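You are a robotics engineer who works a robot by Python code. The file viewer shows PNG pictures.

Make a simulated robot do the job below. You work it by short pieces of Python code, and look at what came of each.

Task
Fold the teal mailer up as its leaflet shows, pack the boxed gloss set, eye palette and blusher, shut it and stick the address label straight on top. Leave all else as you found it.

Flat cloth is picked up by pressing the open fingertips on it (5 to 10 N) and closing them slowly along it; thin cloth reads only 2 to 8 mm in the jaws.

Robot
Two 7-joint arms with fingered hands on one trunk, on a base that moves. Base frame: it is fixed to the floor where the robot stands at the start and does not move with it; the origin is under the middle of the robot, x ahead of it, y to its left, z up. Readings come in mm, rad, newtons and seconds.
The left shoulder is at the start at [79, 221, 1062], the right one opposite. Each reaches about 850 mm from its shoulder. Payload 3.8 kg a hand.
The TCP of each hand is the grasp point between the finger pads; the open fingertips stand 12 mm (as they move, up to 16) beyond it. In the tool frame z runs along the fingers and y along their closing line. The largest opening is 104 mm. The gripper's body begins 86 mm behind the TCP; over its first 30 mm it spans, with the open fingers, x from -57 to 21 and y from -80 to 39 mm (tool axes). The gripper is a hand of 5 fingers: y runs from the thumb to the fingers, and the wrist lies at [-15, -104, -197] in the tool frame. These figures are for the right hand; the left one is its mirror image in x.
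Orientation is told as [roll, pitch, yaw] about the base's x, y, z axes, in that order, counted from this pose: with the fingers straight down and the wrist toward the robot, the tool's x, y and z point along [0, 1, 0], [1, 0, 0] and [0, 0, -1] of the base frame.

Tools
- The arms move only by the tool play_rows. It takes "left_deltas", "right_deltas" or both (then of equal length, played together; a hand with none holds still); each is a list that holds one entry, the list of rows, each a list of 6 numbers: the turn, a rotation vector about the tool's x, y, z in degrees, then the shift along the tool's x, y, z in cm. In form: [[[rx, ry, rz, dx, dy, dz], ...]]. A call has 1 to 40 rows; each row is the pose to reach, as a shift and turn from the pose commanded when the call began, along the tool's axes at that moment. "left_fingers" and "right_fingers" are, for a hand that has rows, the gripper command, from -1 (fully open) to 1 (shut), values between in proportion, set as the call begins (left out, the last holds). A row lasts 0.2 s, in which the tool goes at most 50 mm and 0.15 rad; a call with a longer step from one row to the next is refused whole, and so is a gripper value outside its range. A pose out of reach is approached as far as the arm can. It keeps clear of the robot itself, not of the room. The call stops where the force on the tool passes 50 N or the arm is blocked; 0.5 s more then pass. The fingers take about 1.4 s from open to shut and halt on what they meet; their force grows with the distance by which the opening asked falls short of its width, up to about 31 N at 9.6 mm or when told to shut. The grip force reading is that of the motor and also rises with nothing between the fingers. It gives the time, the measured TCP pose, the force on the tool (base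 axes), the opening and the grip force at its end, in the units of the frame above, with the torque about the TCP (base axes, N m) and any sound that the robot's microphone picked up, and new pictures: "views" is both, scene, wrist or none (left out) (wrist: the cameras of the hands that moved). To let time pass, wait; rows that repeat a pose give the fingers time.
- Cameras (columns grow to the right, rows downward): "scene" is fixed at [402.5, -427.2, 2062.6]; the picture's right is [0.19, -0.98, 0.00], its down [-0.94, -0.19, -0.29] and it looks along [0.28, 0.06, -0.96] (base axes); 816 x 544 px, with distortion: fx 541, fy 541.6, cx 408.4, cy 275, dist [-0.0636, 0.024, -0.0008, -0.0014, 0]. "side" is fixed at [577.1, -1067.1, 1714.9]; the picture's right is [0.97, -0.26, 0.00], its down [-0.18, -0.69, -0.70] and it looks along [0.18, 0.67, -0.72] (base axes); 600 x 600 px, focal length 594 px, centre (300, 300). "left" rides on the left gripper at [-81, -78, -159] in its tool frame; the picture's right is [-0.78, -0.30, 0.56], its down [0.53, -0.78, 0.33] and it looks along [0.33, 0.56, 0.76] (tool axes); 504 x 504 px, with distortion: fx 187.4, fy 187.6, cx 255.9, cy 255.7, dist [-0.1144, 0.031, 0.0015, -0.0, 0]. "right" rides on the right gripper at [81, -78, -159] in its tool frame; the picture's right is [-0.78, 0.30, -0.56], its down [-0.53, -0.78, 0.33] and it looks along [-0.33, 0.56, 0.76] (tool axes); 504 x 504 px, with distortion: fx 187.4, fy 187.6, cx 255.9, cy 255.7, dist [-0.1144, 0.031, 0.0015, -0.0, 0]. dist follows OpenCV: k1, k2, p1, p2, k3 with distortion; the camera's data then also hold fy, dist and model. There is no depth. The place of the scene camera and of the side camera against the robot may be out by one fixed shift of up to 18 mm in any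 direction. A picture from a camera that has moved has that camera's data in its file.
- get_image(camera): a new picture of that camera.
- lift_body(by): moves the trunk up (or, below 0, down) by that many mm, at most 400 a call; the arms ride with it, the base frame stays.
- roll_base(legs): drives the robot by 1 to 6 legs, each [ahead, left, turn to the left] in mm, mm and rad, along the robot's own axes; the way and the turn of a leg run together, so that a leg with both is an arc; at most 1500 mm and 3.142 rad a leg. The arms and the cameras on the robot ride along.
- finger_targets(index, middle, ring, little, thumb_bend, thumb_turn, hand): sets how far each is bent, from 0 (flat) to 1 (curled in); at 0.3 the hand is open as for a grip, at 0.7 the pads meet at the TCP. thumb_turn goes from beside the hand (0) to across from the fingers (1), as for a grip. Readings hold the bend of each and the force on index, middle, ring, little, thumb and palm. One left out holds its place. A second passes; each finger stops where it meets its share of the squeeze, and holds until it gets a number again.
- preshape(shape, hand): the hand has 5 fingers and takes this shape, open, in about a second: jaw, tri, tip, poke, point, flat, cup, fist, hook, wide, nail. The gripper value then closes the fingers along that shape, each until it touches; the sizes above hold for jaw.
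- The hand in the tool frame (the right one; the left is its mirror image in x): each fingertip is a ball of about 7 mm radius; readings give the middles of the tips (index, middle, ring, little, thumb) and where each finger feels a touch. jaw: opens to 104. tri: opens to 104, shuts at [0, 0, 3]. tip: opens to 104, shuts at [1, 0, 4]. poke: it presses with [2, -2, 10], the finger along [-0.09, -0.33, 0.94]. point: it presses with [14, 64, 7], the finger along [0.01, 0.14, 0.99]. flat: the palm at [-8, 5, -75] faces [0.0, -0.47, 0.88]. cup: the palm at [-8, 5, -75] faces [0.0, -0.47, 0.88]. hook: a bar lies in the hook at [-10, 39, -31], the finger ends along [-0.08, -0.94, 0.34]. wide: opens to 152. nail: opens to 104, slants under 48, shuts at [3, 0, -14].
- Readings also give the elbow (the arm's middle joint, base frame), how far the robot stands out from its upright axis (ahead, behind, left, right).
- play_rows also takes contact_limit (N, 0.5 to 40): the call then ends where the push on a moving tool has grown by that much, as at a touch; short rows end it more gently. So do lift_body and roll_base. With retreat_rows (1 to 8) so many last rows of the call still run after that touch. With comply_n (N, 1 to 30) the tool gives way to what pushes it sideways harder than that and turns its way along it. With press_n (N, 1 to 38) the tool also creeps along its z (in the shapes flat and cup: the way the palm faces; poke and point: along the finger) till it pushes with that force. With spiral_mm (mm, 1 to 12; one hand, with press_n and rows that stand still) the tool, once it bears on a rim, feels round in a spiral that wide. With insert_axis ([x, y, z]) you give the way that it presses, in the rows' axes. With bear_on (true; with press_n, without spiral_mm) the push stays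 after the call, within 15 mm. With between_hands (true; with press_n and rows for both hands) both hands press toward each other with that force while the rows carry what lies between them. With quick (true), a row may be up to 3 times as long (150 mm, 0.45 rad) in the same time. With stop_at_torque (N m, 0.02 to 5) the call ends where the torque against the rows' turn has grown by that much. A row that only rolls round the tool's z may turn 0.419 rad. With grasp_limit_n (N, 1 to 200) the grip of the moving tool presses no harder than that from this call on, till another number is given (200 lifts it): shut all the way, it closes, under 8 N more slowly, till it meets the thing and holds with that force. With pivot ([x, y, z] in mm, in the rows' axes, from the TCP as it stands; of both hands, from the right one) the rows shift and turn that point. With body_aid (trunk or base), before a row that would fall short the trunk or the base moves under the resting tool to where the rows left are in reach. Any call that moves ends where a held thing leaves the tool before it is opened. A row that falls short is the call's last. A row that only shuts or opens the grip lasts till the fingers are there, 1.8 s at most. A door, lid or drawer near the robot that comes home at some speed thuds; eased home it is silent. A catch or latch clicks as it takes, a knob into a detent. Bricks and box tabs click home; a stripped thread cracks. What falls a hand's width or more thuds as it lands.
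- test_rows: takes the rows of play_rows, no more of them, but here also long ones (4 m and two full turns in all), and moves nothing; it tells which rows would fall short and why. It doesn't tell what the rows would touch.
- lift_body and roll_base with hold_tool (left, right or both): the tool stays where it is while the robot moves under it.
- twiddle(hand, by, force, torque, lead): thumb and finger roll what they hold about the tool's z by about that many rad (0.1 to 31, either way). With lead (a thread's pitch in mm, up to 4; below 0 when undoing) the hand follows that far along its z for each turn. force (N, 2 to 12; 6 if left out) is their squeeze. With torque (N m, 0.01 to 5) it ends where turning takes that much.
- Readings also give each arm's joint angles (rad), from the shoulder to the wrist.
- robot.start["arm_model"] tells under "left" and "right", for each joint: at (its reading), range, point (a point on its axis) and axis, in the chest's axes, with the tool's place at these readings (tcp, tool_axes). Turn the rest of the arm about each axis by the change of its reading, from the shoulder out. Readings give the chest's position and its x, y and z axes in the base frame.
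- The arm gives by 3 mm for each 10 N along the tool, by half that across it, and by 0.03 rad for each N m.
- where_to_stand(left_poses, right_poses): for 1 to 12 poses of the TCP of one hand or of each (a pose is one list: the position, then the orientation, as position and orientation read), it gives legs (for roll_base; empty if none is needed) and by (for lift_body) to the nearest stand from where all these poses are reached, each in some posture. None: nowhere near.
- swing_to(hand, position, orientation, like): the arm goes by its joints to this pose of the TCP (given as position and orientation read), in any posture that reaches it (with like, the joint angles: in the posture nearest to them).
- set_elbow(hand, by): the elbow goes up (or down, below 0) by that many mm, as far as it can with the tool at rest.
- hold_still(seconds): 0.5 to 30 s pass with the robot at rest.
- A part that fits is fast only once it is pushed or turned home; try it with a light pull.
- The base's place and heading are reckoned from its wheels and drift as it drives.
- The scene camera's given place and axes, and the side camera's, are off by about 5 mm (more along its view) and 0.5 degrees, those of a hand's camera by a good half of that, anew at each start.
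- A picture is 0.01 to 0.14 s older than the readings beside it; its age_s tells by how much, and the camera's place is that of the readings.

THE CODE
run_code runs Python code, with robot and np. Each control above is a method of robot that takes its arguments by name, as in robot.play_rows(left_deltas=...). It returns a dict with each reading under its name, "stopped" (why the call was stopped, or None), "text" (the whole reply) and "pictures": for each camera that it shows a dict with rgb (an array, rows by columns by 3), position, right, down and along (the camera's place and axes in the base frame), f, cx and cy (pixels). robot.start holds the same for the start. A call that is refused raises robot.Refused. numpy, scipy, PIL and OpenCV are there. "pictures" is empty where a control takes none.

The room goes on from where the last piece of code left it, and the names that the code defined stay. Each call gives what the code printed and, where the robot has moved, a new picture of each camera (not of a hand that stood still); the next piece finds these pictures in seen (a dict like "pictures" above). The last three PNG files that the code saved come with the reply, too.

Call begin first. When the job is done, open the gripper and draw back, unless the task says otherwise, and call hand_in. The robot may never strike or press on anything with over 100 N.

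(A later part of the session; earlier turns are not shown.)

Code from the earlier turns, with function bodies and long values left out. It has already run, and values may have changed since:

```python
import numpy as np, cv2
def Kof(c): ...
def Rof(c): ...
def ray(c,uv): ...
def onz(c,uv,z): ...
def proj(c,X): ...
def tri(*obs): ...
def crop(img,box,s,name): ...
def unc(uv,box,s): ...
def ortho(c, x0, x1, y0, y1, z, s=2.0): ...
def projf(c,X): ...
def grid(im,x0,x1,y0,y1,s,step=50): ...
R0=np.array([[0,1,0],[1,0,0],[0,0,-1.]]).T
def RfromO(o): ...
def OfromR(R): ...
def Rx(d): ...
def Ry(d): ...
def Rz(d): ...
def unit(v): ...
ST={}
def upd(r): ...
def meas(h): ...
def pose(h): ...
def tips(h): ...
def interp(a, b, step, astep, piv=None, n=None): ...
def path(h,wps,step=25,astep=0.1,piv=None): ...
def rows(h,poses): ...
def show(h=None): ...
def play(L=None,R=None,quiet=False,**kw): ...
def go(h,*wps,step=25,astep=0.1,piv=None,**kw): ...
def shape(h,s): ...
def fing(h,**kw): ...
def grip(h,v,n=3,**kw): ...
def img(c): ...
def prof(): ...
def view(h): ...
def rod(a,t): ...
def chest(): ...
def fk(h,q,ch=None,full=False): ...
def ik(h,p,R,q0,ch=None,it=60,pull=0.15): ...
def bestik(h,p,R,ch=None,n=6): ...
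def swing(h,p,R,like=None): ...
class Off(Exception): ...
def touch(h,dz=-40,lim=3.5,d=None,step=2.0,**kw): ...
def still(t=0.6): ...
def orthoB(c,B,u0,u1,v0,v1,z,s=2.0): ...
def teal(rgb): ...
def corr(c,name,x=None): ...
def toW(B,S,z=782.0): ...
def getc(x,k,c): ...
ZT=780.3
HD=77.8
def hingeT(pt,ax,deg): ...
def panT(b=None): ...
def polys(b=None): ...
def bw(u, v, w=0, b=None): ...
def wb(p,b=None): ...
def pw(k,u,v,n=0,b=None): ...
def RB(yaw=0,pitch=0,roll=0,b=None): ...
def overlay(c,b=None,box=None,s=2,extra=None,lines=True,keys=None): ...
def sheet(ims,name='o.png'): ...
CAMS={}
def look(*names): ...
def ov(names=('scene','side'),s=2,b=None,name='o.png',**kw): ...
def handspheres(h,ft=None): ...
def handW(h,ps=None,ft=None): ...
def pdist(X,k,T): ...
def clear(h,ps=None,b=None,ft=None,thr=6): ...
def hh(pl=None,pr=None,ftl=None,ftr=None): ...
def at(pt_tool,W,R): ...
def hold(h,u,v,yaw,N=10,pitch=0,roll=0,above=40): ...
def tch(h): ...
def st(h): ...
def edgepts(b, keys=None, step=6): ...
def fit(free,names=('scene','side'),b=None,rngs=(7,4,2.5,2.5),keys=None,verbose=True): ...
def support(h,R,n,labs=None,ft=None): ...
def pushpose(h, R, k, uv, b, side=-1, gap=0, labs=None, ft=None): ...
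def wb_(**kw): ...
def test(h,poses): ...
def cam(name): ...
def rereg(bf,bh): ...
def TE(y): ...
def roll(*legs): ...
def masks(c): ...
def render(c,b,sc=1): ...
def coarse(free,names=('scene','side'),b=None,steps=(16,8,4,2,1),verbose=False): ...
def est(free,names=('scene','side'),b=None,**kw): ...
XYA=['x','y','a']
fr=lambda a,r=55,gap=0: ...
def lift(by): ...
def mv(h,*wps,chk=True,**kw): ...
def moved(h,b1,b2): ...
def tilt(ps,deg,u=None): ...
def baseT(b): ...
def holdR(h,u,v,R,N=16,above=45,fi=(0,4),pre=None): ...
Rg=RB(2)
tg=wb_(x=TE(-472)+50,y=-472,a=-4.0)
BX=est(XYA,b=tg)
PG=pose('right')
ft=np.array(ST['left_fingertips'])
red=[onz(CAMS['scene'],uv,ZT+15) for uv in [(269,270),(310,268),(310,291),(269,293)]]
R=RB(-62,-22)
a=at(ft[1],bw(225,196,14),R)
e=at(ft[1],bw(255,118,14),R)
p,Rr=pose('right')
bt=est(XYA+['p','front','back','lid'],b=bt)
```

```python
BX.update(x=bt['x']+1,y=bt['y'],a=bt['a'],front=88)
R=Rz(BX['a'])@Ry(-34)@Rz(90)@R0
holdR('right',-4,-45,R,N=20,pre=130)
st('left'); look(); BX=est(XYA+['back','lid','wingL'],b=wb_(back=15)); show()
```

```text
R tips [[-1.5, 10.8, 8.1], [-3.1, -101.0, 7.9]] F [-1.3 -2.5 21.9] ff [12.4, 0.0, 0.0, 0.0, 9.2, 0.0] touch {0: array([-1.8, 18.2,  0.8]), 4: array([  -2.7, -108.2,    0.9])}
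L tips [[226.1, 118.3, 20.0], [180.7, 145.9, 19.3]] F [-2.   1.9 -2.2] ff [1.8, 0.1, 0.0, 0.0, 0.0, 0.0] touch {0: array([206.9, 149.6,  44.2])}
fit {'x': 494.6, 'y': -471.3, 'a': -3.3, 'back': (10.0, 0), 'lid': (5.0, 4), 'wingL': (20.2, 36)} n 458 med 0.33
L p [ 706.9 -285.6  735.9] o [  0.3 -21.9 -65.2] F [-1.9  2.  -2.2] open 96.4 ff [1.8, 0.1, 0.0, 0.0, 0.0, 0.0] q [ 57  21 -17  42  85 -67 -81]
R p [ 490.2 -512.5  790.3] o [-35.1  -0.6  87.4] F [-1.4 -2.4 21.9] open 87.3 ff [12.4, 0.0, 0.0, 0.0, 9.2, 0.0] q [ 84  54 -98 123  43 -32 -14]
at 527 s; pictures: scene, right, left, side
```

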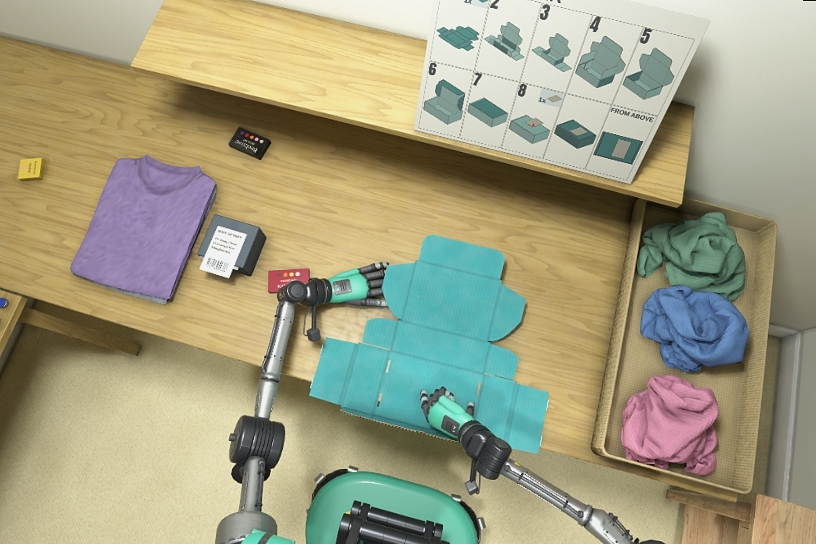

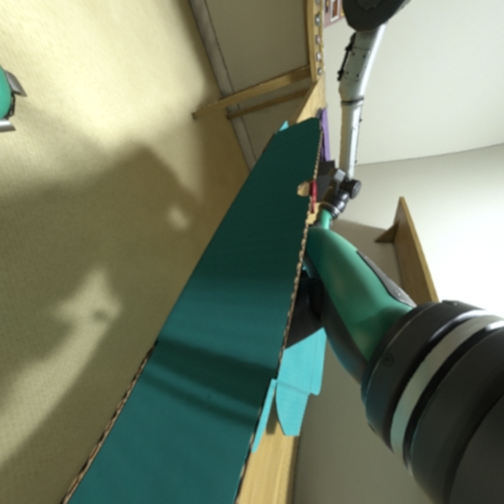

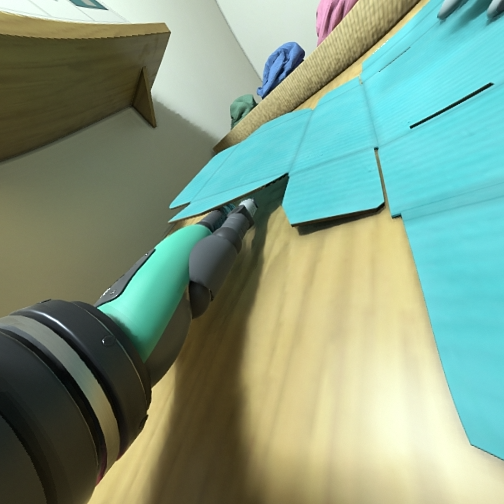

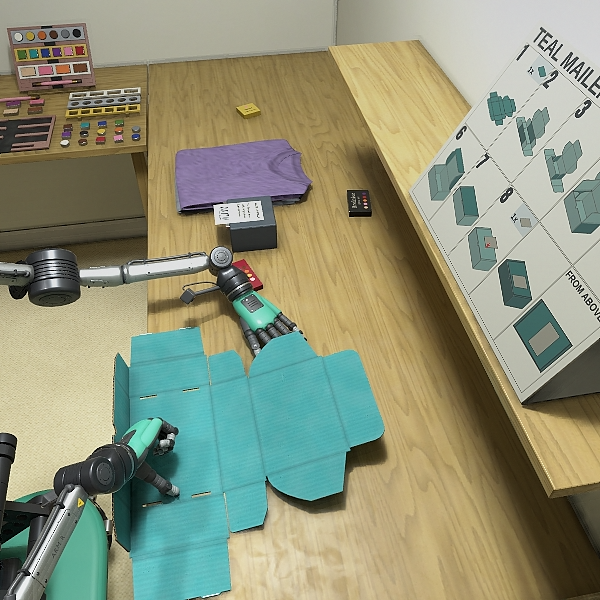

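```python
p,R=pose('left'); ft=np.array(ST['left_fingertips'])
go('left',at(ft[0],bw(232,82,22),RB(-68,-22)),step=6); st('left')
go('left',at(ft[0],bw(228,80,50),RB(-75,-22)),step=6); st('left')
go('left',at(ft[0],bw(222,80,85),RB(-82,-22)),step=6); st('left'); st('right')
fing('left',thumb_turn=0.9,thumb_bend=0.9); st('left'); print(ST['left_fingertips'])
look(); BX=est(XYA+['back','lid','wingL'],b=wb_(back=35,wingL=10)); ov(s=1.3)
```

```text
L tips [[232.2, 82.8, 13.9], [191.5, 113.8, 20.7]] F [ 0.5  3.2 -1.6] ff [0.0, 0.1, 0.0, 0.0, 2.0, 2.2] touch {4: array([186.4, 107.9,  25.1])}
  off left 21.8 mm 5.7 deg
   ['left hand out of reach, approached as far as the arm can: row 2 (row 2: the arm is stretched; short by 6.0 mm and 0.017 rad)']
L tips [[231.7, 81.1, 17.6], [188.6, 112.0, 28.5]] F [ 0.9  3.3 -2.7] ff [0.0, 0.0, 0.1, 0.1, 1.7, 1.6] touch {4: array([184.3, 107.2,  32.9])}
  off left 52.8 mm 11.5 deg
   ['left hand out of reach, approached as far as the arm can: row 2 (row 2: the arm is stretched; short by 6.0 mm and 0.017 rad)']
L tips [[228.1, 80.1, 22.0], [185.7, 113.1, 32.6]] F [ 1.6  1.4 -1.9] ff [0.0, 0.0, 0.1, 0.0, 1.7, 1.3] touch {4: array([180.2, 106.7,  36.9])}
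R tips [[0.7, 11.7, 8.3], [0.4, -99.8, 8.9]] F [-1.1 -0.7 20.4] ff [13.1, 0.1, 0.1, 0.0, 7.4, 0.1] touch {0: array([ 2.1, 18. ,  2.4]), 4: array([   0.6, -106.1,    1.7])}
L tips [[228.6, 78.7, 23.4], [164.0, 123.8, 24.9]] F [ 0.2  0.9 -1.8] ff [0.0, 0.0, 0.0, 0.1, 0.1, 1.6] touch {4: array([180.8, 105.4,  38.4])}
[[-11.1, 94.2, -20.5], [10.4, 104.7, -17.4], [31.8, 97.3, -23.7], [55.7, 75.5, -36.5], [-57.1, 35.4, -45.8]]
fit {'x': 494.8, 'y': -471.4, 'a': -3.5, 'back': (15.7, 0), 'lid': (7.6, 4), 'wingL': (6.8, 27)} n 435 med 0.32
at 536 s; pictures: scene, left, side, o.png
```

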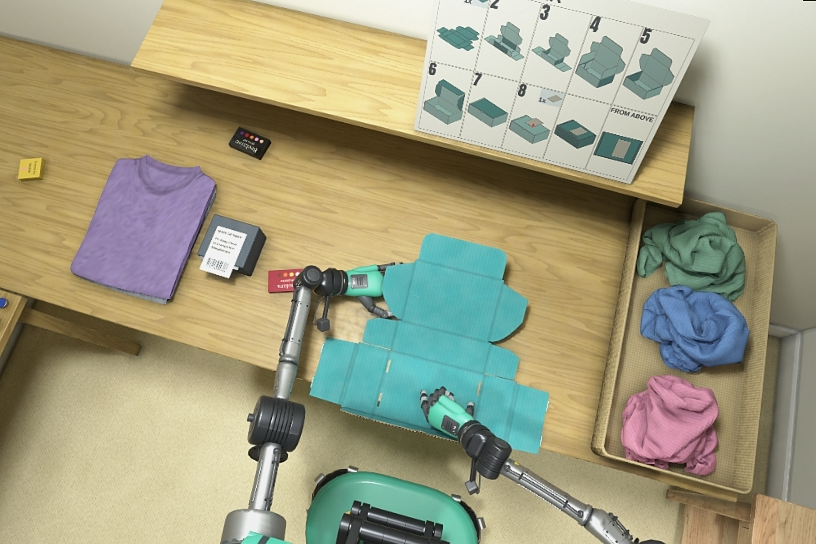

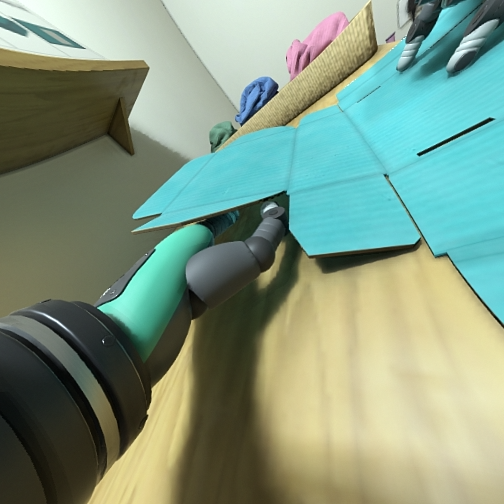

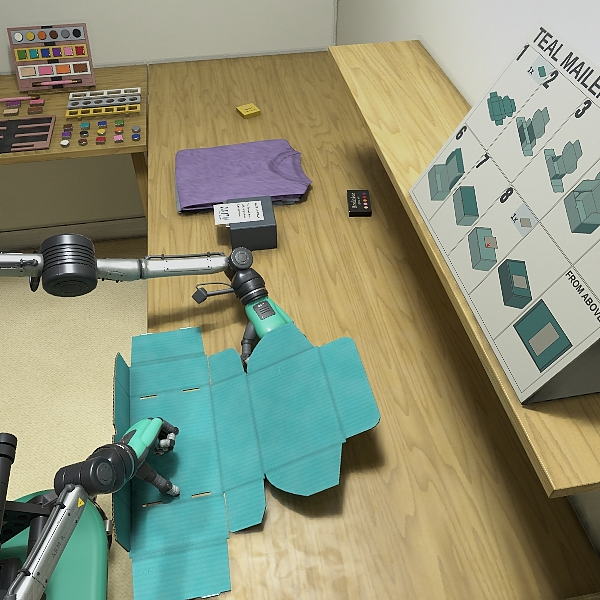

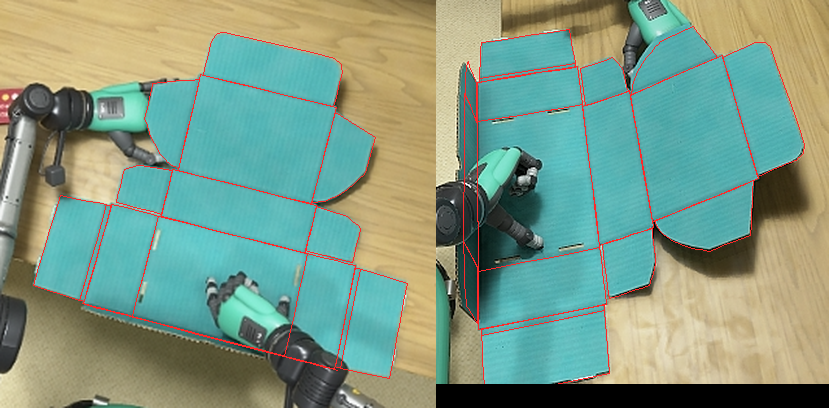

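```python
ft=np.array(ST['left_fingertips'])
mv('left',at(ft[0],bw(212,84,62),RB(-66,-20)),step=6); st('left'); show('left')
fing('left',thumb_turn=0.9,thumb_bend=0.9); st('left'); print(ST['left_fingertips'],ST['left_bend'])
look(); BX=est(XYA+['back','lid','wingL','front'],b=wb_(back=35,wingL=10,front=80)); st('right')
for th_,yaw,pit in ((45,-72,-18),(60,-80,-15),(80,-90,-15),(100,-95,-15),(123,-95,-15)):
    b=wb_(back=th_,lid=5,wingL=8); ps=pushpose('left',RB(yaw,pit),'lid',(210,80),b,labs=['t0'])
    print(th_,wb(ps[0]).round(),clear('left',ps,b),hh(pl=ps),np.round(ik('left',*ps,ST['left_joint angles'])[1:]))
```

```text
L tips [[212.7, 86.1, 61.3], [153.1, 138.5, 48.4]] F [ 0.2  1.4 -3.5] ff [1.9, 0.1, 0.0, 0.0, 0.0, 1.5] touch {0: array([194.5, 116.5,  82.8])}
L p [ 694.7 -319.7  791.5] o [ -0.2 -20.1 -69.3] F [ 0.3  1.4 -3.5] open 66.1 ff [1.9, 0.1, 0.0, 0.0, 0.0, 1.5] q [ 56  22 -18  55  81 -73 -70]
L tips [[213.3, 85.9, 61.2], [159.8, 131.5, 47.4]] F [ 0.5  2.2 -3.3] ff [2.3, 0.0, 0.0, 0.0, 0.0, 1.3] touch {0: array([194.4, 116.8,  81.4])}
[[-11.4, 92.5, -20.6], [10.0, 105.8, -17.5], [31.8, 97.3, -23.7], [55.7, 75.5, -36.5], [-41.6, 28.1, -29.2]] [0.02, 0.0, 0.0, 0.01, 0.96, 0.33]
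fit {'x': 495.1, 'y': -471.5, 'a': -3.5, 'back': (27.5, 0), 'lid': (10.0, 4), 'wingL': (35.2, 19), 'front': (82.2, 52)} n 504 med 0.24
R tips [[0.6, 11.8, 6.3], [0.2, -99.3, 8.7]] F [-1.1 -2.6 19.9] ff [12.8, 0.1, 0.1, 0.1, 8.0, 0.0] touch {0: array([ 0.8, 17.1,  1.8]), 4: array([   1.5, -106.1,    1.2])}
45 [160. 161.  43.] {'lid:t0': 0, 'lid:f1': -6, 'lid:f0': -7, 'wingL:palm': -13, 'wingL:f1': -9, 'wingL:f2': -6, 'wingL:f0': 1} (173, 't4', 't0') [ 0. 42.]
60 [144. 165.  69.] {'lid:t0': 0, 'lid:f1': 2, 'lid:f0': -9, 'wingL:palm': -11, 'wingL:f1': -5, 'wingL:f0': -4} (162, 't0', 'f3') [ 0. 36.]
80 [116. 164.  86.] {'lid:t0': 0, 'lid:f0': -2, 'wingL:palm': 0, 'wingL:th': -1, 'wingL:f0': -3} (131, 't0', 'palm') [ 0. 31.]
100 [ 77. 163.  87.] {'lid:t0': 0, 'lid:f0': 2, 'wingL:t4': 3, 'wingL:th': -9} (99, 't0', 'palm') [ 0. 30.]
123 [ 27. 163.  69.] {'lid:t0': 0, 'lid:f0': 5, 'wingL:t4': 1, 'wingL:th': -9} (67, 't1', 'palm') [ 0. 34.]
at 543 s; pictures: scene, left, side
```

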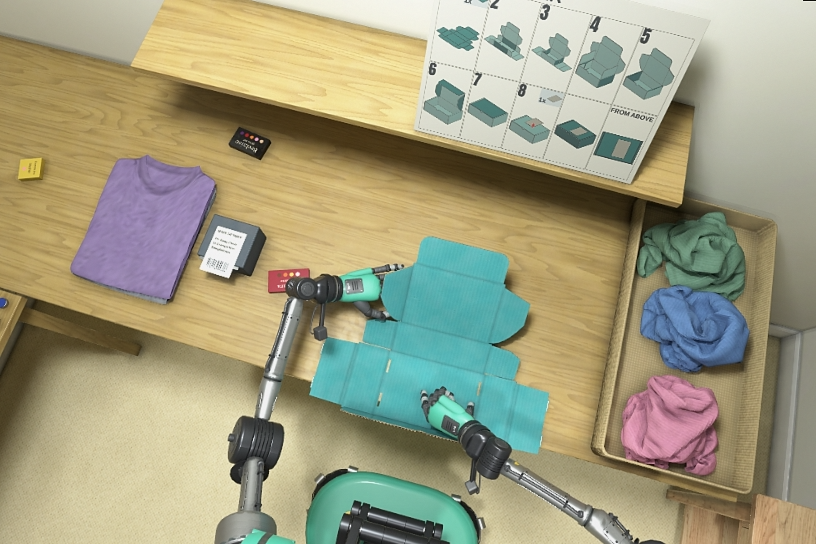

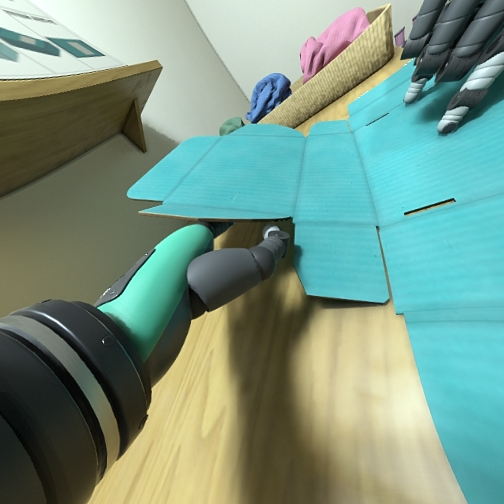

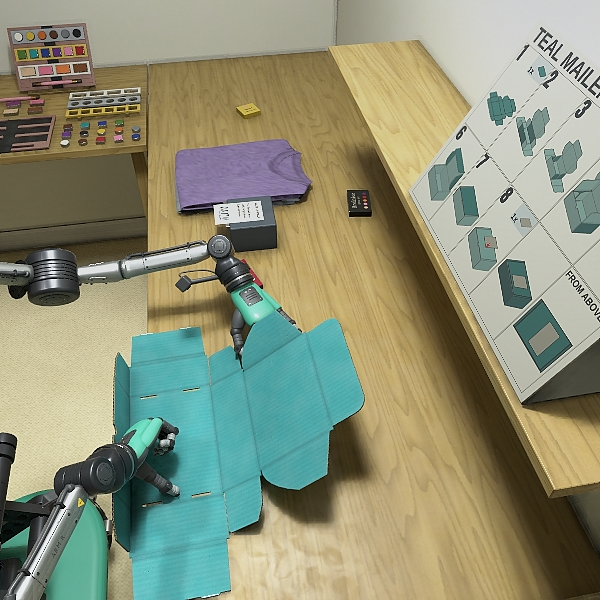

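```python
for i in range(3):
    fing('left',thumb_turn=1.0,thumb_bend=0.9); print(ST['left_fingertips'][4],ST['left_bend'],ST['left_finger forces'])
    if ST['left_bend'][5]>0.85: break
st('left')
bk=lambda th_,yaw,pit,uv=(190,78),lid=6: pushpose('left',RB(yaw,pit),'lid',uv,wb_(back=th_,lid=lid),labs=['t0'])
for th_,yaw,pit in ((35,-72,-20),(45,-78,-20),(60,-85,-20),(80,-92,-20)):
    b=wb_(back=th_,lid=6,wingL=15); ps=bk(th_,yaw,pit)
    print(th_,wb(ps[0]).round(),clear('left',ps,b),hh(pl=ps),np.round(ik('left',*ps,ST['left_joint angles'])[1:]))
```

```text
[-46.5, 27.8, -29.5] [0.01, 0.0, 0.0, 0.01, 0.99, 0.29] [2.5, 0.0, 0.1, 0.0, 0.0, 0.4]
[-44.4, 27.5, -30.6] [0.01, 0.0, 0.0, 0.01, 0.95, 0.32] [2.5, 0.0, 0.0, 0.0, 0.0, 0.4]
[-43.9, 27.0, -28.9] [0.01, 0.0, 0.0, 0.01, 0.97, 0.3] [2.5, 0.0, 0.0, 0.0, 0.0, 0.4]
L tips [[213.4, 85.2, 62.2], [156.8, 131.5, 46.9]] F [ 0.6  2.6 -2.2] ff [2.5, 0.0, 0.0, 0.0, 0.0, 0.4] touch {0: array([193.3, 116.9,  82.8])}
35 [159. 158.   9.] {'lid:t0': 0, 'lid:f1': -7, 'lid:f2': 6, 'lid:f0': -7, 'beL:t4': 3, 'beL:th': 4, 'wingL:palm': -10, 'wingL:f1': -6, 'wingL:f2': -3, 'wingL:f0': 3} (159, 't4', 't0') [ 0. 43.]
45 [155. 159.  25.] {'lid:t0': 0, 'lid:f1': -7, 'lid:f0': -7, 'wingL:palm': -10, 'wingL:f1': -7, 'wingL:f0': -1} (162, 't4', 't0') [ 0. 38.]
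60 [142. 159.  43.] {'lid:t0': 0, 'lid:f1': 4, 'lid:f0': -8, 'wingL:palm': -10, 'wingL:f1': 4, 'wingL:f0': -10} (151, 't0', 'f3') [ 0. 33.]
80 [116. 158.  58.] {'lid:t0': 0, 'lid:f0': -1, 'wingL:t4': 4, 'wingL:th': 4, 'wingL:f0': -1} (125, 't0', 'palm') [ 0. 29.]
at 550 s; pictures: scene, side
```

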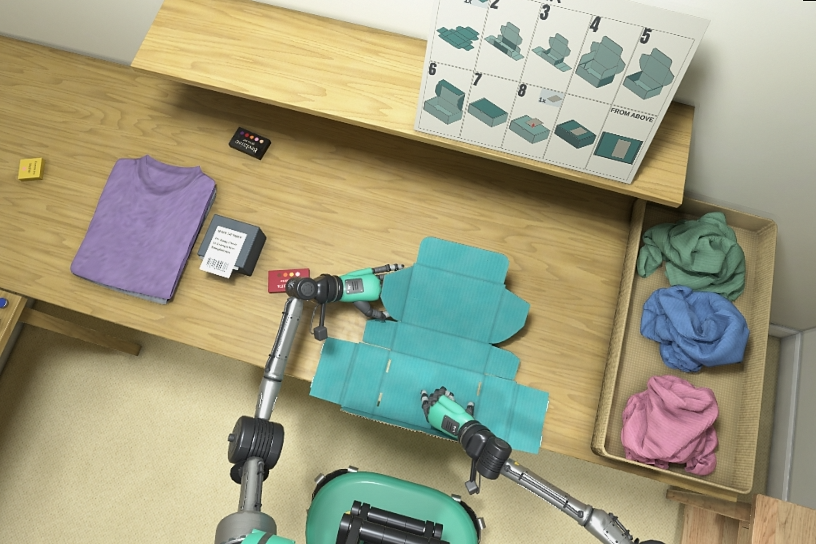

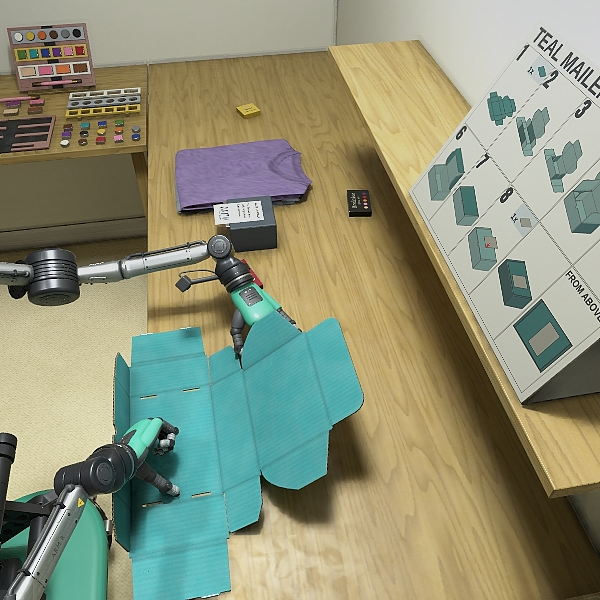

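```python
def RBr(yaw,pit,rho,h='left'):
    # flat hand, rolled about the finger line
    R=RB(yaw,pit); return R@rod(unit([0,0.88,0.47]),np.radians(rho))
for rho in (30,-30): print(rho,(RBr(-80,-20,rho)@np.array([-33,0,0.])))
bk=lambda th_,yaw,pit,rho,uv=(200,78),lid=6: pushpose('left',RBr(yaw,pit,rho),'lid',uv,wb_(back=th_,lid=lid),labs=['t0','t1'])
for th_,yaw,pit,rho in ((40,-76,-22,-15),(55,-84,-22,-30),(70,-90,-22,-45),(90,-92,-22,-60),(123,-95,-22,-80)):
    b=wb_(back=th_,lid=6,wingL=15); ps=bk(th_,yaw,pit,rho)
    q,e,mg=ik('left',*ps,ST['left_joint angles'])
    print(th_,wb(ps[0]).round(),clear('left',ps,b),hh(pl=ps),np.degrees(q).round(),round(e),round(mg))
```

```text
30 [-28.7  -0.9 -16.3]
-30 [-28.1  -5.5  16.3]
40 [150. 153.  21.] {'lid:t0': 0, 'lid:f1': -1, 'lid:f0': -8, 'wingL:palm': -10, 'wingL:f1': -2, 'wingL:f0': -3} (166, 't4', 't0') [ 64.  25. -32.  44.  99. -82. -68.] 0 33
55 [121. 154.  47.] {'lid:t0': 0, 'lid:f0': -4, 'wingL:palm': 0, 'wingL:f0': -4} (162, 't0', 'f3') [ 76.  19. -38.  25. 103. -97. -66.] 0 18
70 [ 87. 156.  70.] {'lid:t0': 0, 'lid:f0': 2, 'wingL:th': 5} (143, 't0', 'palm') [  81.   14.  -35.   12.   99. -109.  -61.] 2 6
90 [ 35. 156.  90.] {'lid:t0': 0, 'lid:f0': 5, 'wingL:th': -8} (111, 't0', 'palm') [  71.   29.  -51.   42.  126. -106.  -36.] 0 9
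123 [-46. 168. 112.] {'back:f3': 3, 'back:t3': 3, 'lid:t2': -8, 'lid:f1': 5, 'lid:t3': 6, 'lid:t1': 0, 'lid:f2': -4, 'beL:f3': -1, 'beL:t3': 3, 'wingL:f3': -5, 'wingL:t3': -4, 'wingL:f2': -1} (73, 't1', 'palm') [  57.   42.  -47.   67.  136. -105.  -13.] 0 10
at 550 s; pictures: none, as the robot has not moved
```

```python
for th_,yaw,pit,rho in ((40,-74,-22,8),(52,-80,-22,18),(65,-86,-22,28),(80,-90,-22,40),(100,-92,-22,55),(123,-92,-22,70)):
    b=wb_(back=th_,lid=6,wingL=15); ps=bk(th_,yaw,pit,rho)
    q,e,mg=ik('left',*ps,ST['left_joint angles'])
    print(th_,wb(ps[0]).round(),clear('left',ps,b),hh(pl=ps),np.degrees(q).round(),round(e),round(mg))
for a in ((40,-74,-22,8),(52,-80,-22,18),(65,-86,-22,28)):
    mv('left',bk(*a),step=6,astep=0.05,piv=ST['left_fingertips'][0]); st('left')
st('right')
look(); BX=est(XYA+['back','lid','wingL','front'],b=wb_(back=62,wingL=25))
```

```text
40 [172. 159.  24.] {'lid:t0': 0, 'lid:f1': -8, 'lid:f2': 4, 'lid:f0': -7, 'beL:t4': 0, 'beL:th': 1, 'wingL:f1': -5, 'wingL:t4': 5, 'wingL:f2': -2, 'wingL:palm': -12, 'wingL:f0': 2} (168, 't4', 't0') [ 55.  28. -26.  62.  92. -71. -79.] 0 44
52 [172. 160.  46.] {'lid:t0': 0, 'lid:f1': -8, 'lid:f2': 3, 'lid:f0': -6, 'beL:t4': 3, 'beL:th': 4, 'wingL:f1': -10, 'wingL:t4': 3, 'wingL:f2': 1, 'wingL:palm': -12, 'wingL:f0': 0} (166, 't0', 'f3') [ 55.  30. -26.  65.  94. -72. -88.] 0 43
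65 [167. 158.  68.] {'lid:t0': 0, 'lid:f1': -8, 'lid:f0': -8, 'wingL:t4': 3, 'wingL:palm': -14, 'wingL:f1': -8, 'wingL:f0': -7} (149, 't0', 'f3') [ 54.  32. -25.  70.  97. -74. -98.] 0 41
80 [152. 155.  87.] {'lid:t0': 0, 'lid:f1': -4, 'lid:f0': -8, 'wingL:t4': 6, 'wingL:palm': -6, 'wingL:f1': -4, 'wingL:f0': -9} (127, 't0', 'palm') [  48.   34.  -21.   79.   98.  -72. -107.] 0 43
100 [120. 151. 103.] {'lid:t0': 0, 'lid:f1': 1, 'lid:f0': -8, 'wingL:palm': 2, 'wingL:f1': 1, 'wingL:f0': -10} (97, 't1', 'palm') [  36.   35.  -12.   93.   98.  -69. -118.] 0 46
123 [ 79. 149. 102.] {'lid:t0': 0, 'lid:f1': 6, 'lid:f0': -6, 'wingL:t4': 4, 'wingL:f1': 6, 'wingL:f0': -6} (64, 't1', 'palm') [  20.   32.   -1.  105.   98.  -67. -133.] 0 39
L p [ 685.4 -320.1  796.7] o [  3.7 -21.3 -75. ] F [ 1.4  1.3 -3.1] open 60.4 ff [1.8, 0.1, 0.1, 0.1, 0.1, 0.7] q [ 55  23 -19  58  84 -74 -74]
Traceback (most recent call last):
  File "code44", line 7, in <module>
    mv('left',bk(*a),step=6,astep=0.05,piv=ST['left_fingertips'][0]); st('left')
    ~~^^^^^^^^^^^^^^^^^^^^^^^^^^^^^^^^^^^^^^^^^^^^^^^^^^^^^^^^^^^^^^
  File "code30", line 9, in mv
    if r['stopped'] or e>12: show(h); raise Off(str(r['stopped'])+' %.1f'%e)
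                                      ^^^^^^^^^^^^^^^^^^^^^^^^^^^^^^^^^^^^^^
Off: stopped in row 5 (left hand): the held thing left the tool; the commanded pose is now the measured one 12.9
at 554 s; pictures: scene, left, side
```

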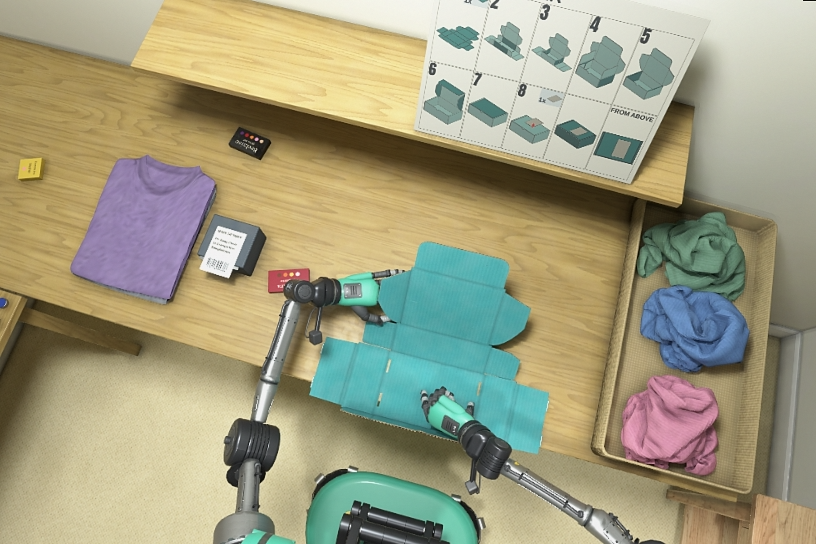

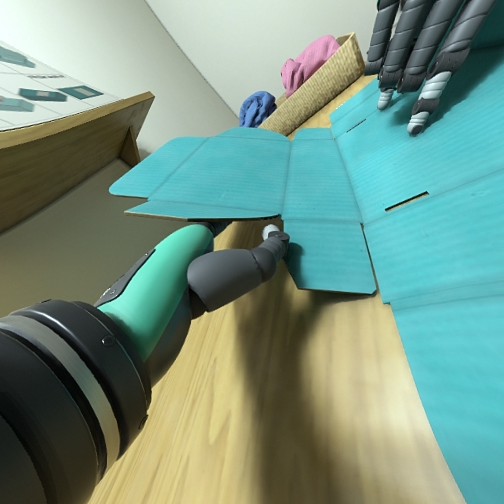

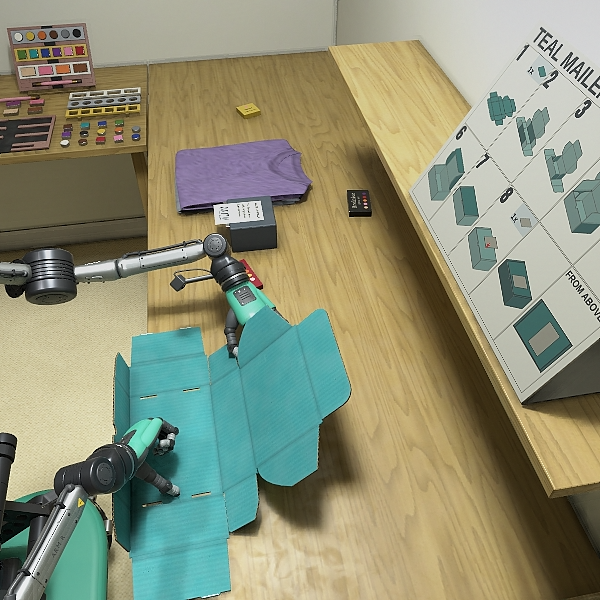

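```python
def go2(h,ps,tries=4,**kw):
    for i in range(tries):
        r=go(h,ps,quiet=True,**kw)
        if not(r['stopped'] and 'held thing left' in r['stopped']): break
    if r['stopped']: print('STOP',r['stopped'][:120])
    return r
piv=ST['left_fingertips'][0]
for a in ((42,-75,-22,10),(54,-81,-24,20),(66,-86,-25,30),(80,-90,-26,42)):
    go2('left',bk(*a),step=6,astep=0.05,piv=piv); st('left')
st('right')
look(); BX=est(XYA+['back','lid','wingL','front'],b=wb_(back=78,wingL=25))
```

```text
L tips [[173.2, 76.9, 84.5], [124.1, 137.8, 61.8]] F [5.9 1.1 4.1] ff [2.8, 0.0, 0.0, 0.0, 6.2, 0.1] touch {0: array([155.4, 112. , 102. ]), 4: array([123.3, 138.2,  54.3])}
L tips [[150.6, 76.4, 96.8], [115.9, 136.5, 69.0]] F [ 1.6  1.  -0.4] ff [2.3, 0.0, 0.1, 0.0, 0.5, 0.1] touch {0: array([134.3, 111.6, 111.5]), 4: array([112.6, 156.5,  57.9])}
L tips [[132.6, 79.1, 111.6], [110.5, 141.1, 76.9]] F [ 0.8  0.3 -0.8] ff [1.6, 0.0, 0.0, 0.1, 0.0, 0.1] touch {0: array([119.9, 104.5, 120.2])}
L tips [[102.9, 79.0, 120.5], [95.5, 143.6, 81.5]] F [ 1.  -0.4 -1.1] ff [1.6, 0.0, 0.0, 0.0, 0.0, 0.0] touch {0: array([ 92.4, 104. , 125.6])}
R tips [[0.2, 12.1, 8.1], [0.2, -98.8, 8.2]] F [-0.3 -1.1 20.3] ff [12.9, 0.0, 0.0, 0.0, 6.6, 0.0] touch {0: array([-0.1, 16. ,  1.6]), 4: array([   2.4, -105.5,    1.9])}
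fit {'x': 495.1, 'y': -470.7, 'a': -3.4, 'back': (78.8, 44), 'lid': (10.1, 58), 'wingL': (21.6, 36), 'front': (81.9, 52)} n 518 med 0.39
at 566 s; pictures: scene, left, side
```

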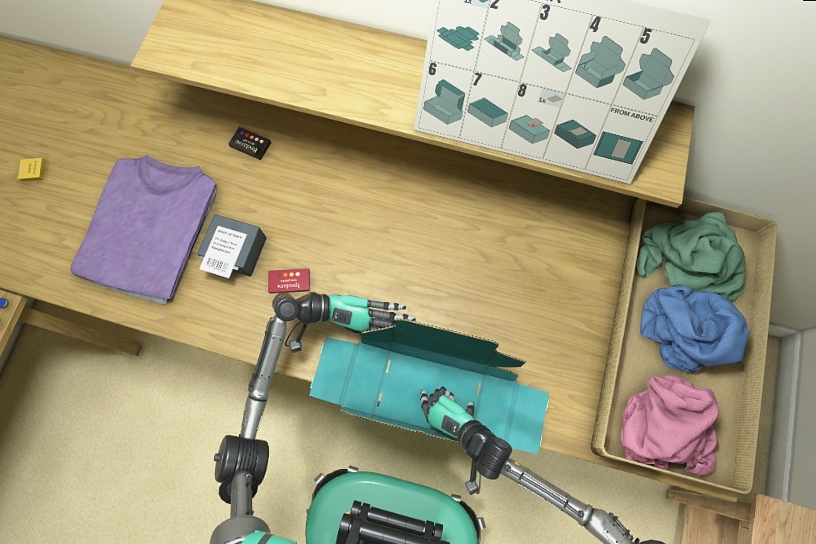

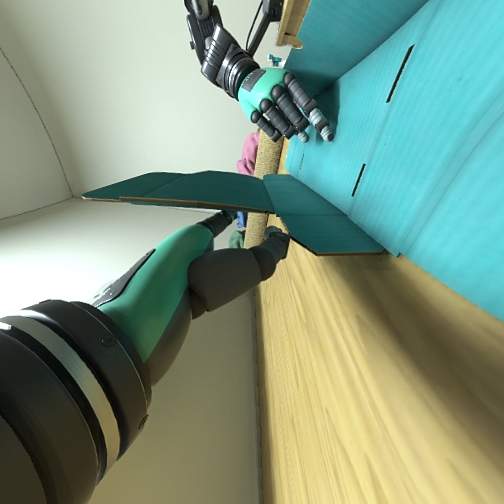

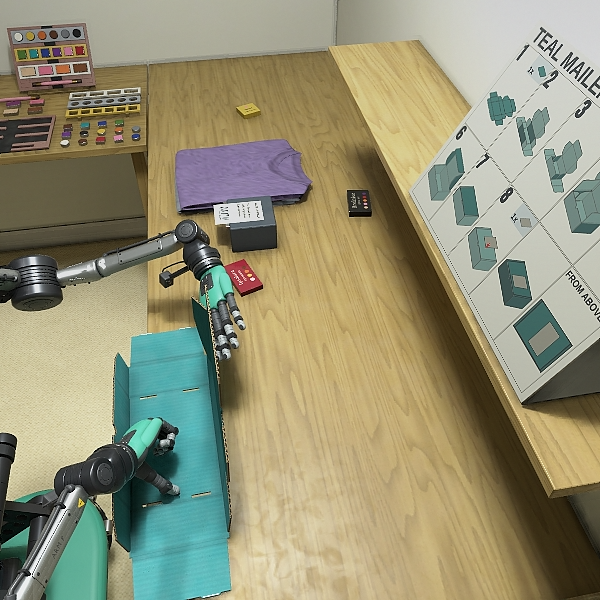

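```python
for a in ((95,-92,-26,55),(110,-92,-26,66),(122,-92,-26,76)):
    go2('left',bk(*a,uv=(198,78),lid=7),step=6,astep=0.05,piv=piv); st('left')
st('right')
look('scene','side','left'); b=est(['back','lid','wingL','front'],('scene','side','left'),b=wb_(back=120,wingL=20))
go2('left',bk(100,-92,-26,60,uv=(198,78),lid=7),step=8,piv=piv); go2('left',bk(72,-92,-26,45,uv=(198,78),lid=0),step=8,piv=piv); st('left')
look('scene','side','left'); BX=est(['back','lid','wingL','front'],('scene','side','left'),b=wb_(back=90,lid=3,wingL=15)); ov(('scene','side','left'),s=1.3)
```

```text
L tips [[70.7, 77.4, 120.6], [74.4, 140.5, 80.1]] F [ 1.3 -0.7  1. ] ff [1.5, 0.0, 0.1, 0.0, 0.1, 0.0] touch {0: array([ 60.2, 102.3, 123.3])}
L tips [[37.4, 77.7, 115.0], [46.9, 146.1, 71.9]] F [-0.4 -0.5  1. ] ff [1.4, 0.0, 0.0, 0.1, 1.1, 0.0] touch {0: array([ 27. , 101.5, 114.7]), 4: array([ 50.1, 145.8,  65.7])}
L tips [[17.6, 77.4, 105.4], [28.5, 143.6, 72.0]] F [ 1.  -0.1 -0.6] ff [1.5, 0.0, 0.0, 0.0, 0.0, 0.0] touch {0: array([  7.9, 101.5, 102.7])}
R tips [[-0.2, 10.8, 8.0], [0.1, -99.5, 9.1]] F [-0.3 -0.8 18.9] ff [13.3, 0.0, 0.0, 0.1, 6.1, 0.1] touch {0: array([ 0. , 16.7,  0.8]), 4: array([   1.9, -105.4,    0.9])}
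fit {'back': (121.5, 74), 'lid': (6.6, 3), 'wingL': (20.8, 27), 'front': (82.3, 1)} n 562 med 0.28
L tips [[122.9, 76.7, 110.9], [114.5, 143.3, 78.1]] F [ 0.9  0.6 -0.6] ff [0.0, 0.1, 0.0, 0.0, 0.0, 0.1] touch {0: array([113.3, 102.4, 116. ]), 4: array([113.3, 160.3,  64.4])}
fit {'back': (85.7, 51), 'lid': (2.5, 71), 'wingL': (19.6, 66), 'front': (81.9, 63)} n 671 med 0.46
at 584 s; pictures: scene, left, side, o.png
```

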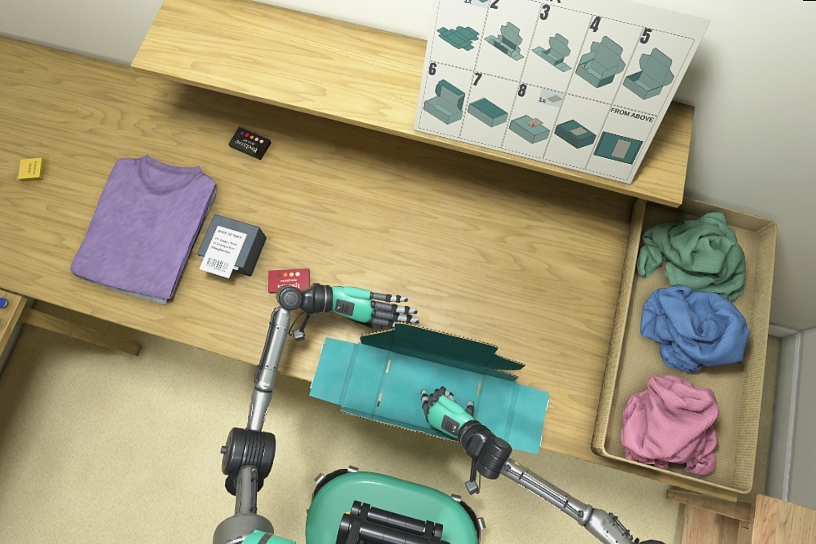

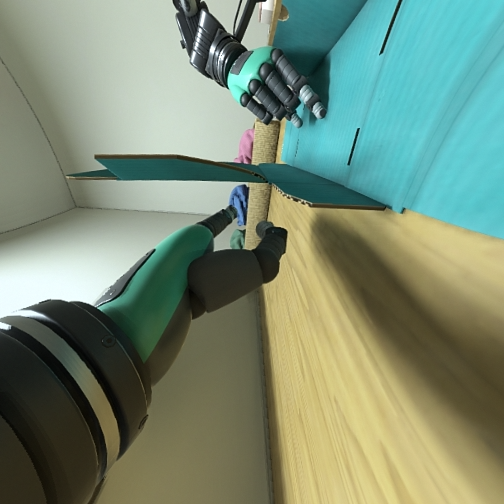

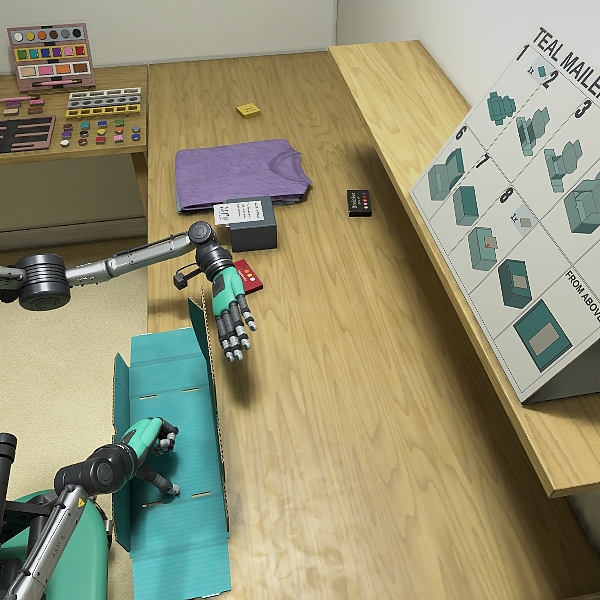

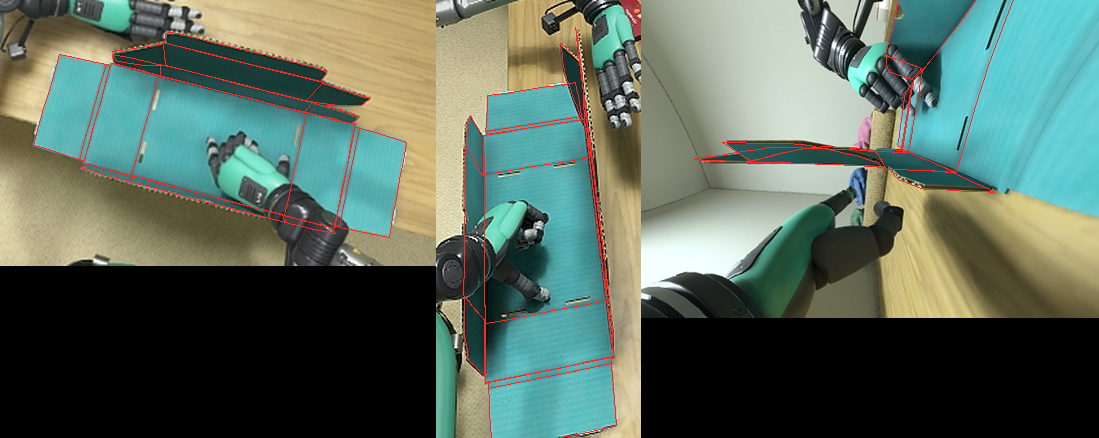

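```python
go2('left',bk(95,-92,-26,58,uv=(198,78),lid=7),step=8,piv=piv)
for a in ((112,-92,-26,68),(128.5,-92,-26,80)):
    go2('left',bk(*a,uv=(198,78),lid=7),step=6,astep=0.05,piv=piv); st('left')
st('right')
look('scene','side','left'); b=est(['back','lid'],('scene','side','left'),b=wb_(back=126,lid=6))
go2('left',bk(100,-92,-26,60,uv=(198,78),lid=7),step=8,piv=piv); go2('left',bk(72,-92,-26,45,uv=(198,78),lid=0),step=8,piv=piv); st('left')
look('scene','side','left'); BX=est(['back','lid','wingL','front'],('scene','side','left'),b=wb_(back=90,lid=3))
```

```text
L tips [[35.9, 78.2, 113.9], [41.2, 143.4, 79.1]] F [ 0.6  0.2 -0.5] ff [0.6, 0.0, 0.0, 0.1, 0.1, 0.0] touch {0: array([ 25.2, 102.8, 113.2])}
L tips [[14.3, 78.5, 104.0], [19.7, 142.2, 66.0]] F [7.5 0.3 5.4] ff [9.6, 0.1, 0.1, 0.0, 0.0, 0.0] touch {0: array([  2.6, 102. , 100.1])}
R tips [[-0.7, 10.5, 7.3], [0.4, -99.0, 9.7]] F [-5.2 -3.1 18.9] ff [17.9, 0.1, 0.0, 1.5, 7.8, 5.9] touch {0: array([-0.6, 16.7,  2. ]), 3: array([ -5.9, -24.4, 108. ]), 4: array([   2.9, -106.1,    0.5])}
fit {'back': (125.5, 75), 'lid': (2.8, 3)} n 499 med 0.57
L tips [[121.3, 75.5, 112.0], [114.7, 142.0, 76.4]] F [ 1.3  0.1 -0.2] ff [0.1, 0.1, 0.0, 0.0, 0.0, 0.1] touch {0: array([110.2, 102.2, 115.6])}
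fit {'back': (104.2, 95), 'lid': (-8.1, 32), 'wingL': (29.5, 14), 'front': (81.0, 61)} n 602 med 0.54
at 600 s; pictures: scene, left, side
```

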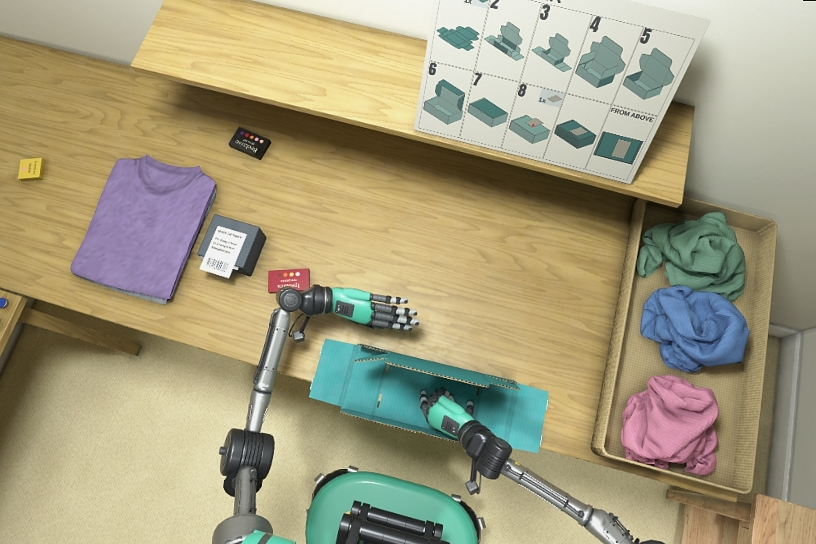

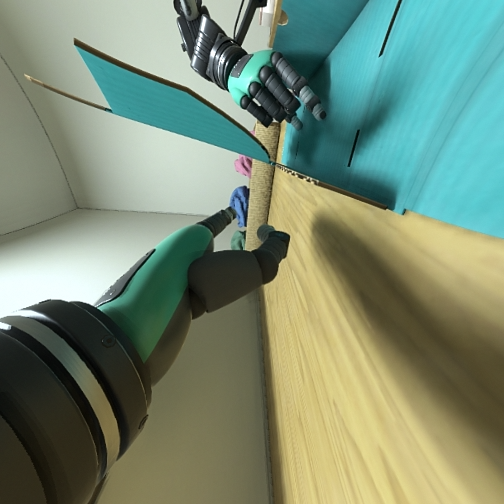

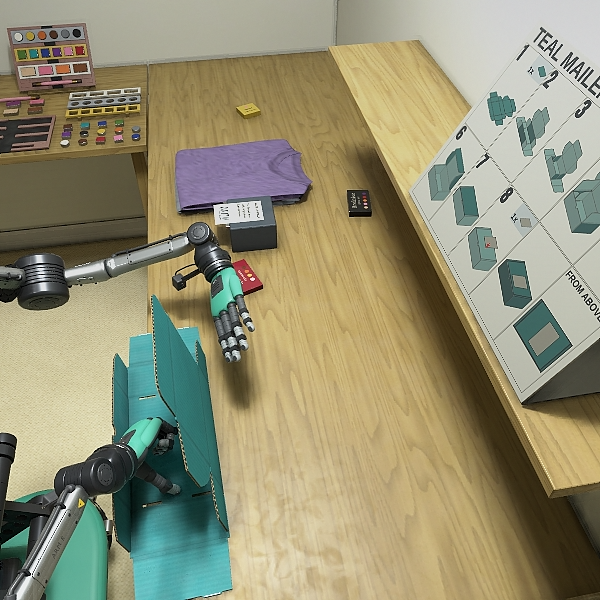

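```python
st('right')
BX=est(XYA+['back','lid','tuck','wingL','wingR','beL','beR','front'],('scene','side','left'),b=wb_(back=104,lid=0,wingL=20))
sheet([overlay(CAMS['scene'],s=2),overlay(CAMS['side'],s=1.7),overlay(CAMS['left'],s=1.3,box=(0,0,504,260))])
```

```text
R tips [[-1.3, 12.2, 8.0], [1.0, -97.4, 9.3]] F [-2.1  0.1 19.2] ff [13.0, 0.0, 0.0, 0.1, 6.3, 0.0] touch {0: array([-0.8, 17.9,  1.8]), 4: array([   2. , -104. ,    1.3])}
fit {'x': 496.5, 'y': -422.1, 'a': -2.2, 'back': (109.3, 115), 'lid': (-5.4, 16), 'tuck': (-14.3, 14), 'wingL': (92.6, 15), 'wingR': (-19.1, 15), 'beL': (36.0, 0), 'beR': (116.7, 6), 'front': (82.2, 78)} n 467 med 0.33
at 600 s; pictures: o.png
```

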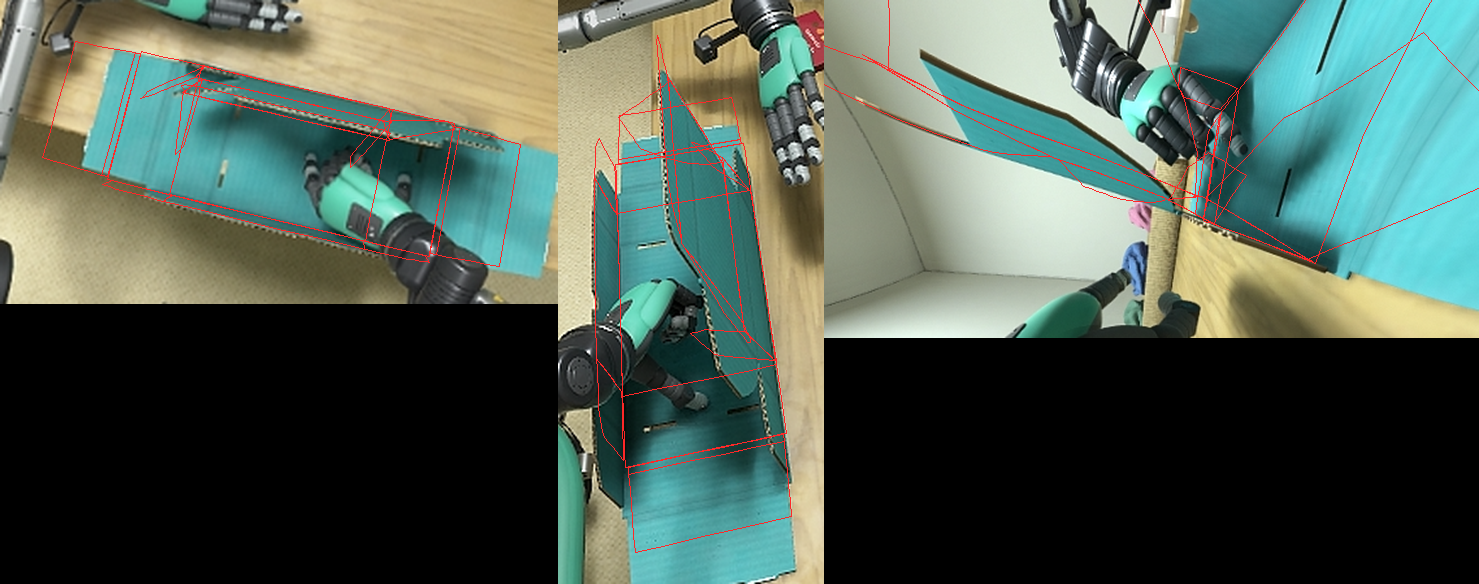

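```python
BX.update(x=495.3,y=-470.7,a=-3.4,back=104,lid=0,tuck=0,wingL=20,wingR=0,beL=0,beR=0,front=82)
BX=fit(['back','lid','wingL'],('scene','side','left'),rngs=(8,5,3,2.5))
p,R=pose('left')
mv('left',(p+bw(10,125,20)-bw(0,0),R))
shape('left','point'); ft=np.array(ST['left_fingertips']); print(ft)
R=RB(-80,-50)
bi=lambda th_,gap=0,r=150: pushpose('left',R,'lid',(HD+r,70),wb_(back=th_,lid=0),side=1,gap=gap,labs=['t0'])
for a,g in ((104,25),(104,0),(80,0)):
    ps=bi(a,g); print(wb(ps[0]),clear('left',ps,wb_(back=a)),hh(pl=ps),np.round(ik('left',*ps,ST['left_joint angles'])[1:]))
```

```text
fit {'back': (102.2, 97), 'lid': (-0.2, 11), 'wingL': (20.9, 41)} n 577 med 0.56
[[-14.1  62.8   0.5]
 [  9.3  -7.5 -54.4]
 [ 24.4  -9.8 -59.3]
 [ 36.5  -9.9 -60.3]
 [-17.4  30.5 -26.4]]
[ 15.7 112.6  89.6] {'wingL:t2': 0, 'wingL:f1': -10, 'wingL:t1': 1, 'wingL:f2': -6, 'wingL:palm': -14} (72, 't0', 'palm') [ 0. 40.]
[ 40.  112.6  95.7] {'lid:t0': 0, 'lid:f0': -1, 'wingL:f1': 0, 'wingL:t1': 6, 'wingL:th': -7, 'wingL:palm': -8, 'wingL:f0': -9} (83, 't0', 'palm') [ 0. 40.]
[102.2 112.6 101.4] {'lid:t0': 0, 'lid:f0': 2, 'wingL:palm': -15, 'wingL:th': -12, 'wingL:f1': 1, 'wingL:f0': -3} (124, 't0', 'palm') [ 0. 37.]
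at 606 s; pictures: scene, left, side
```

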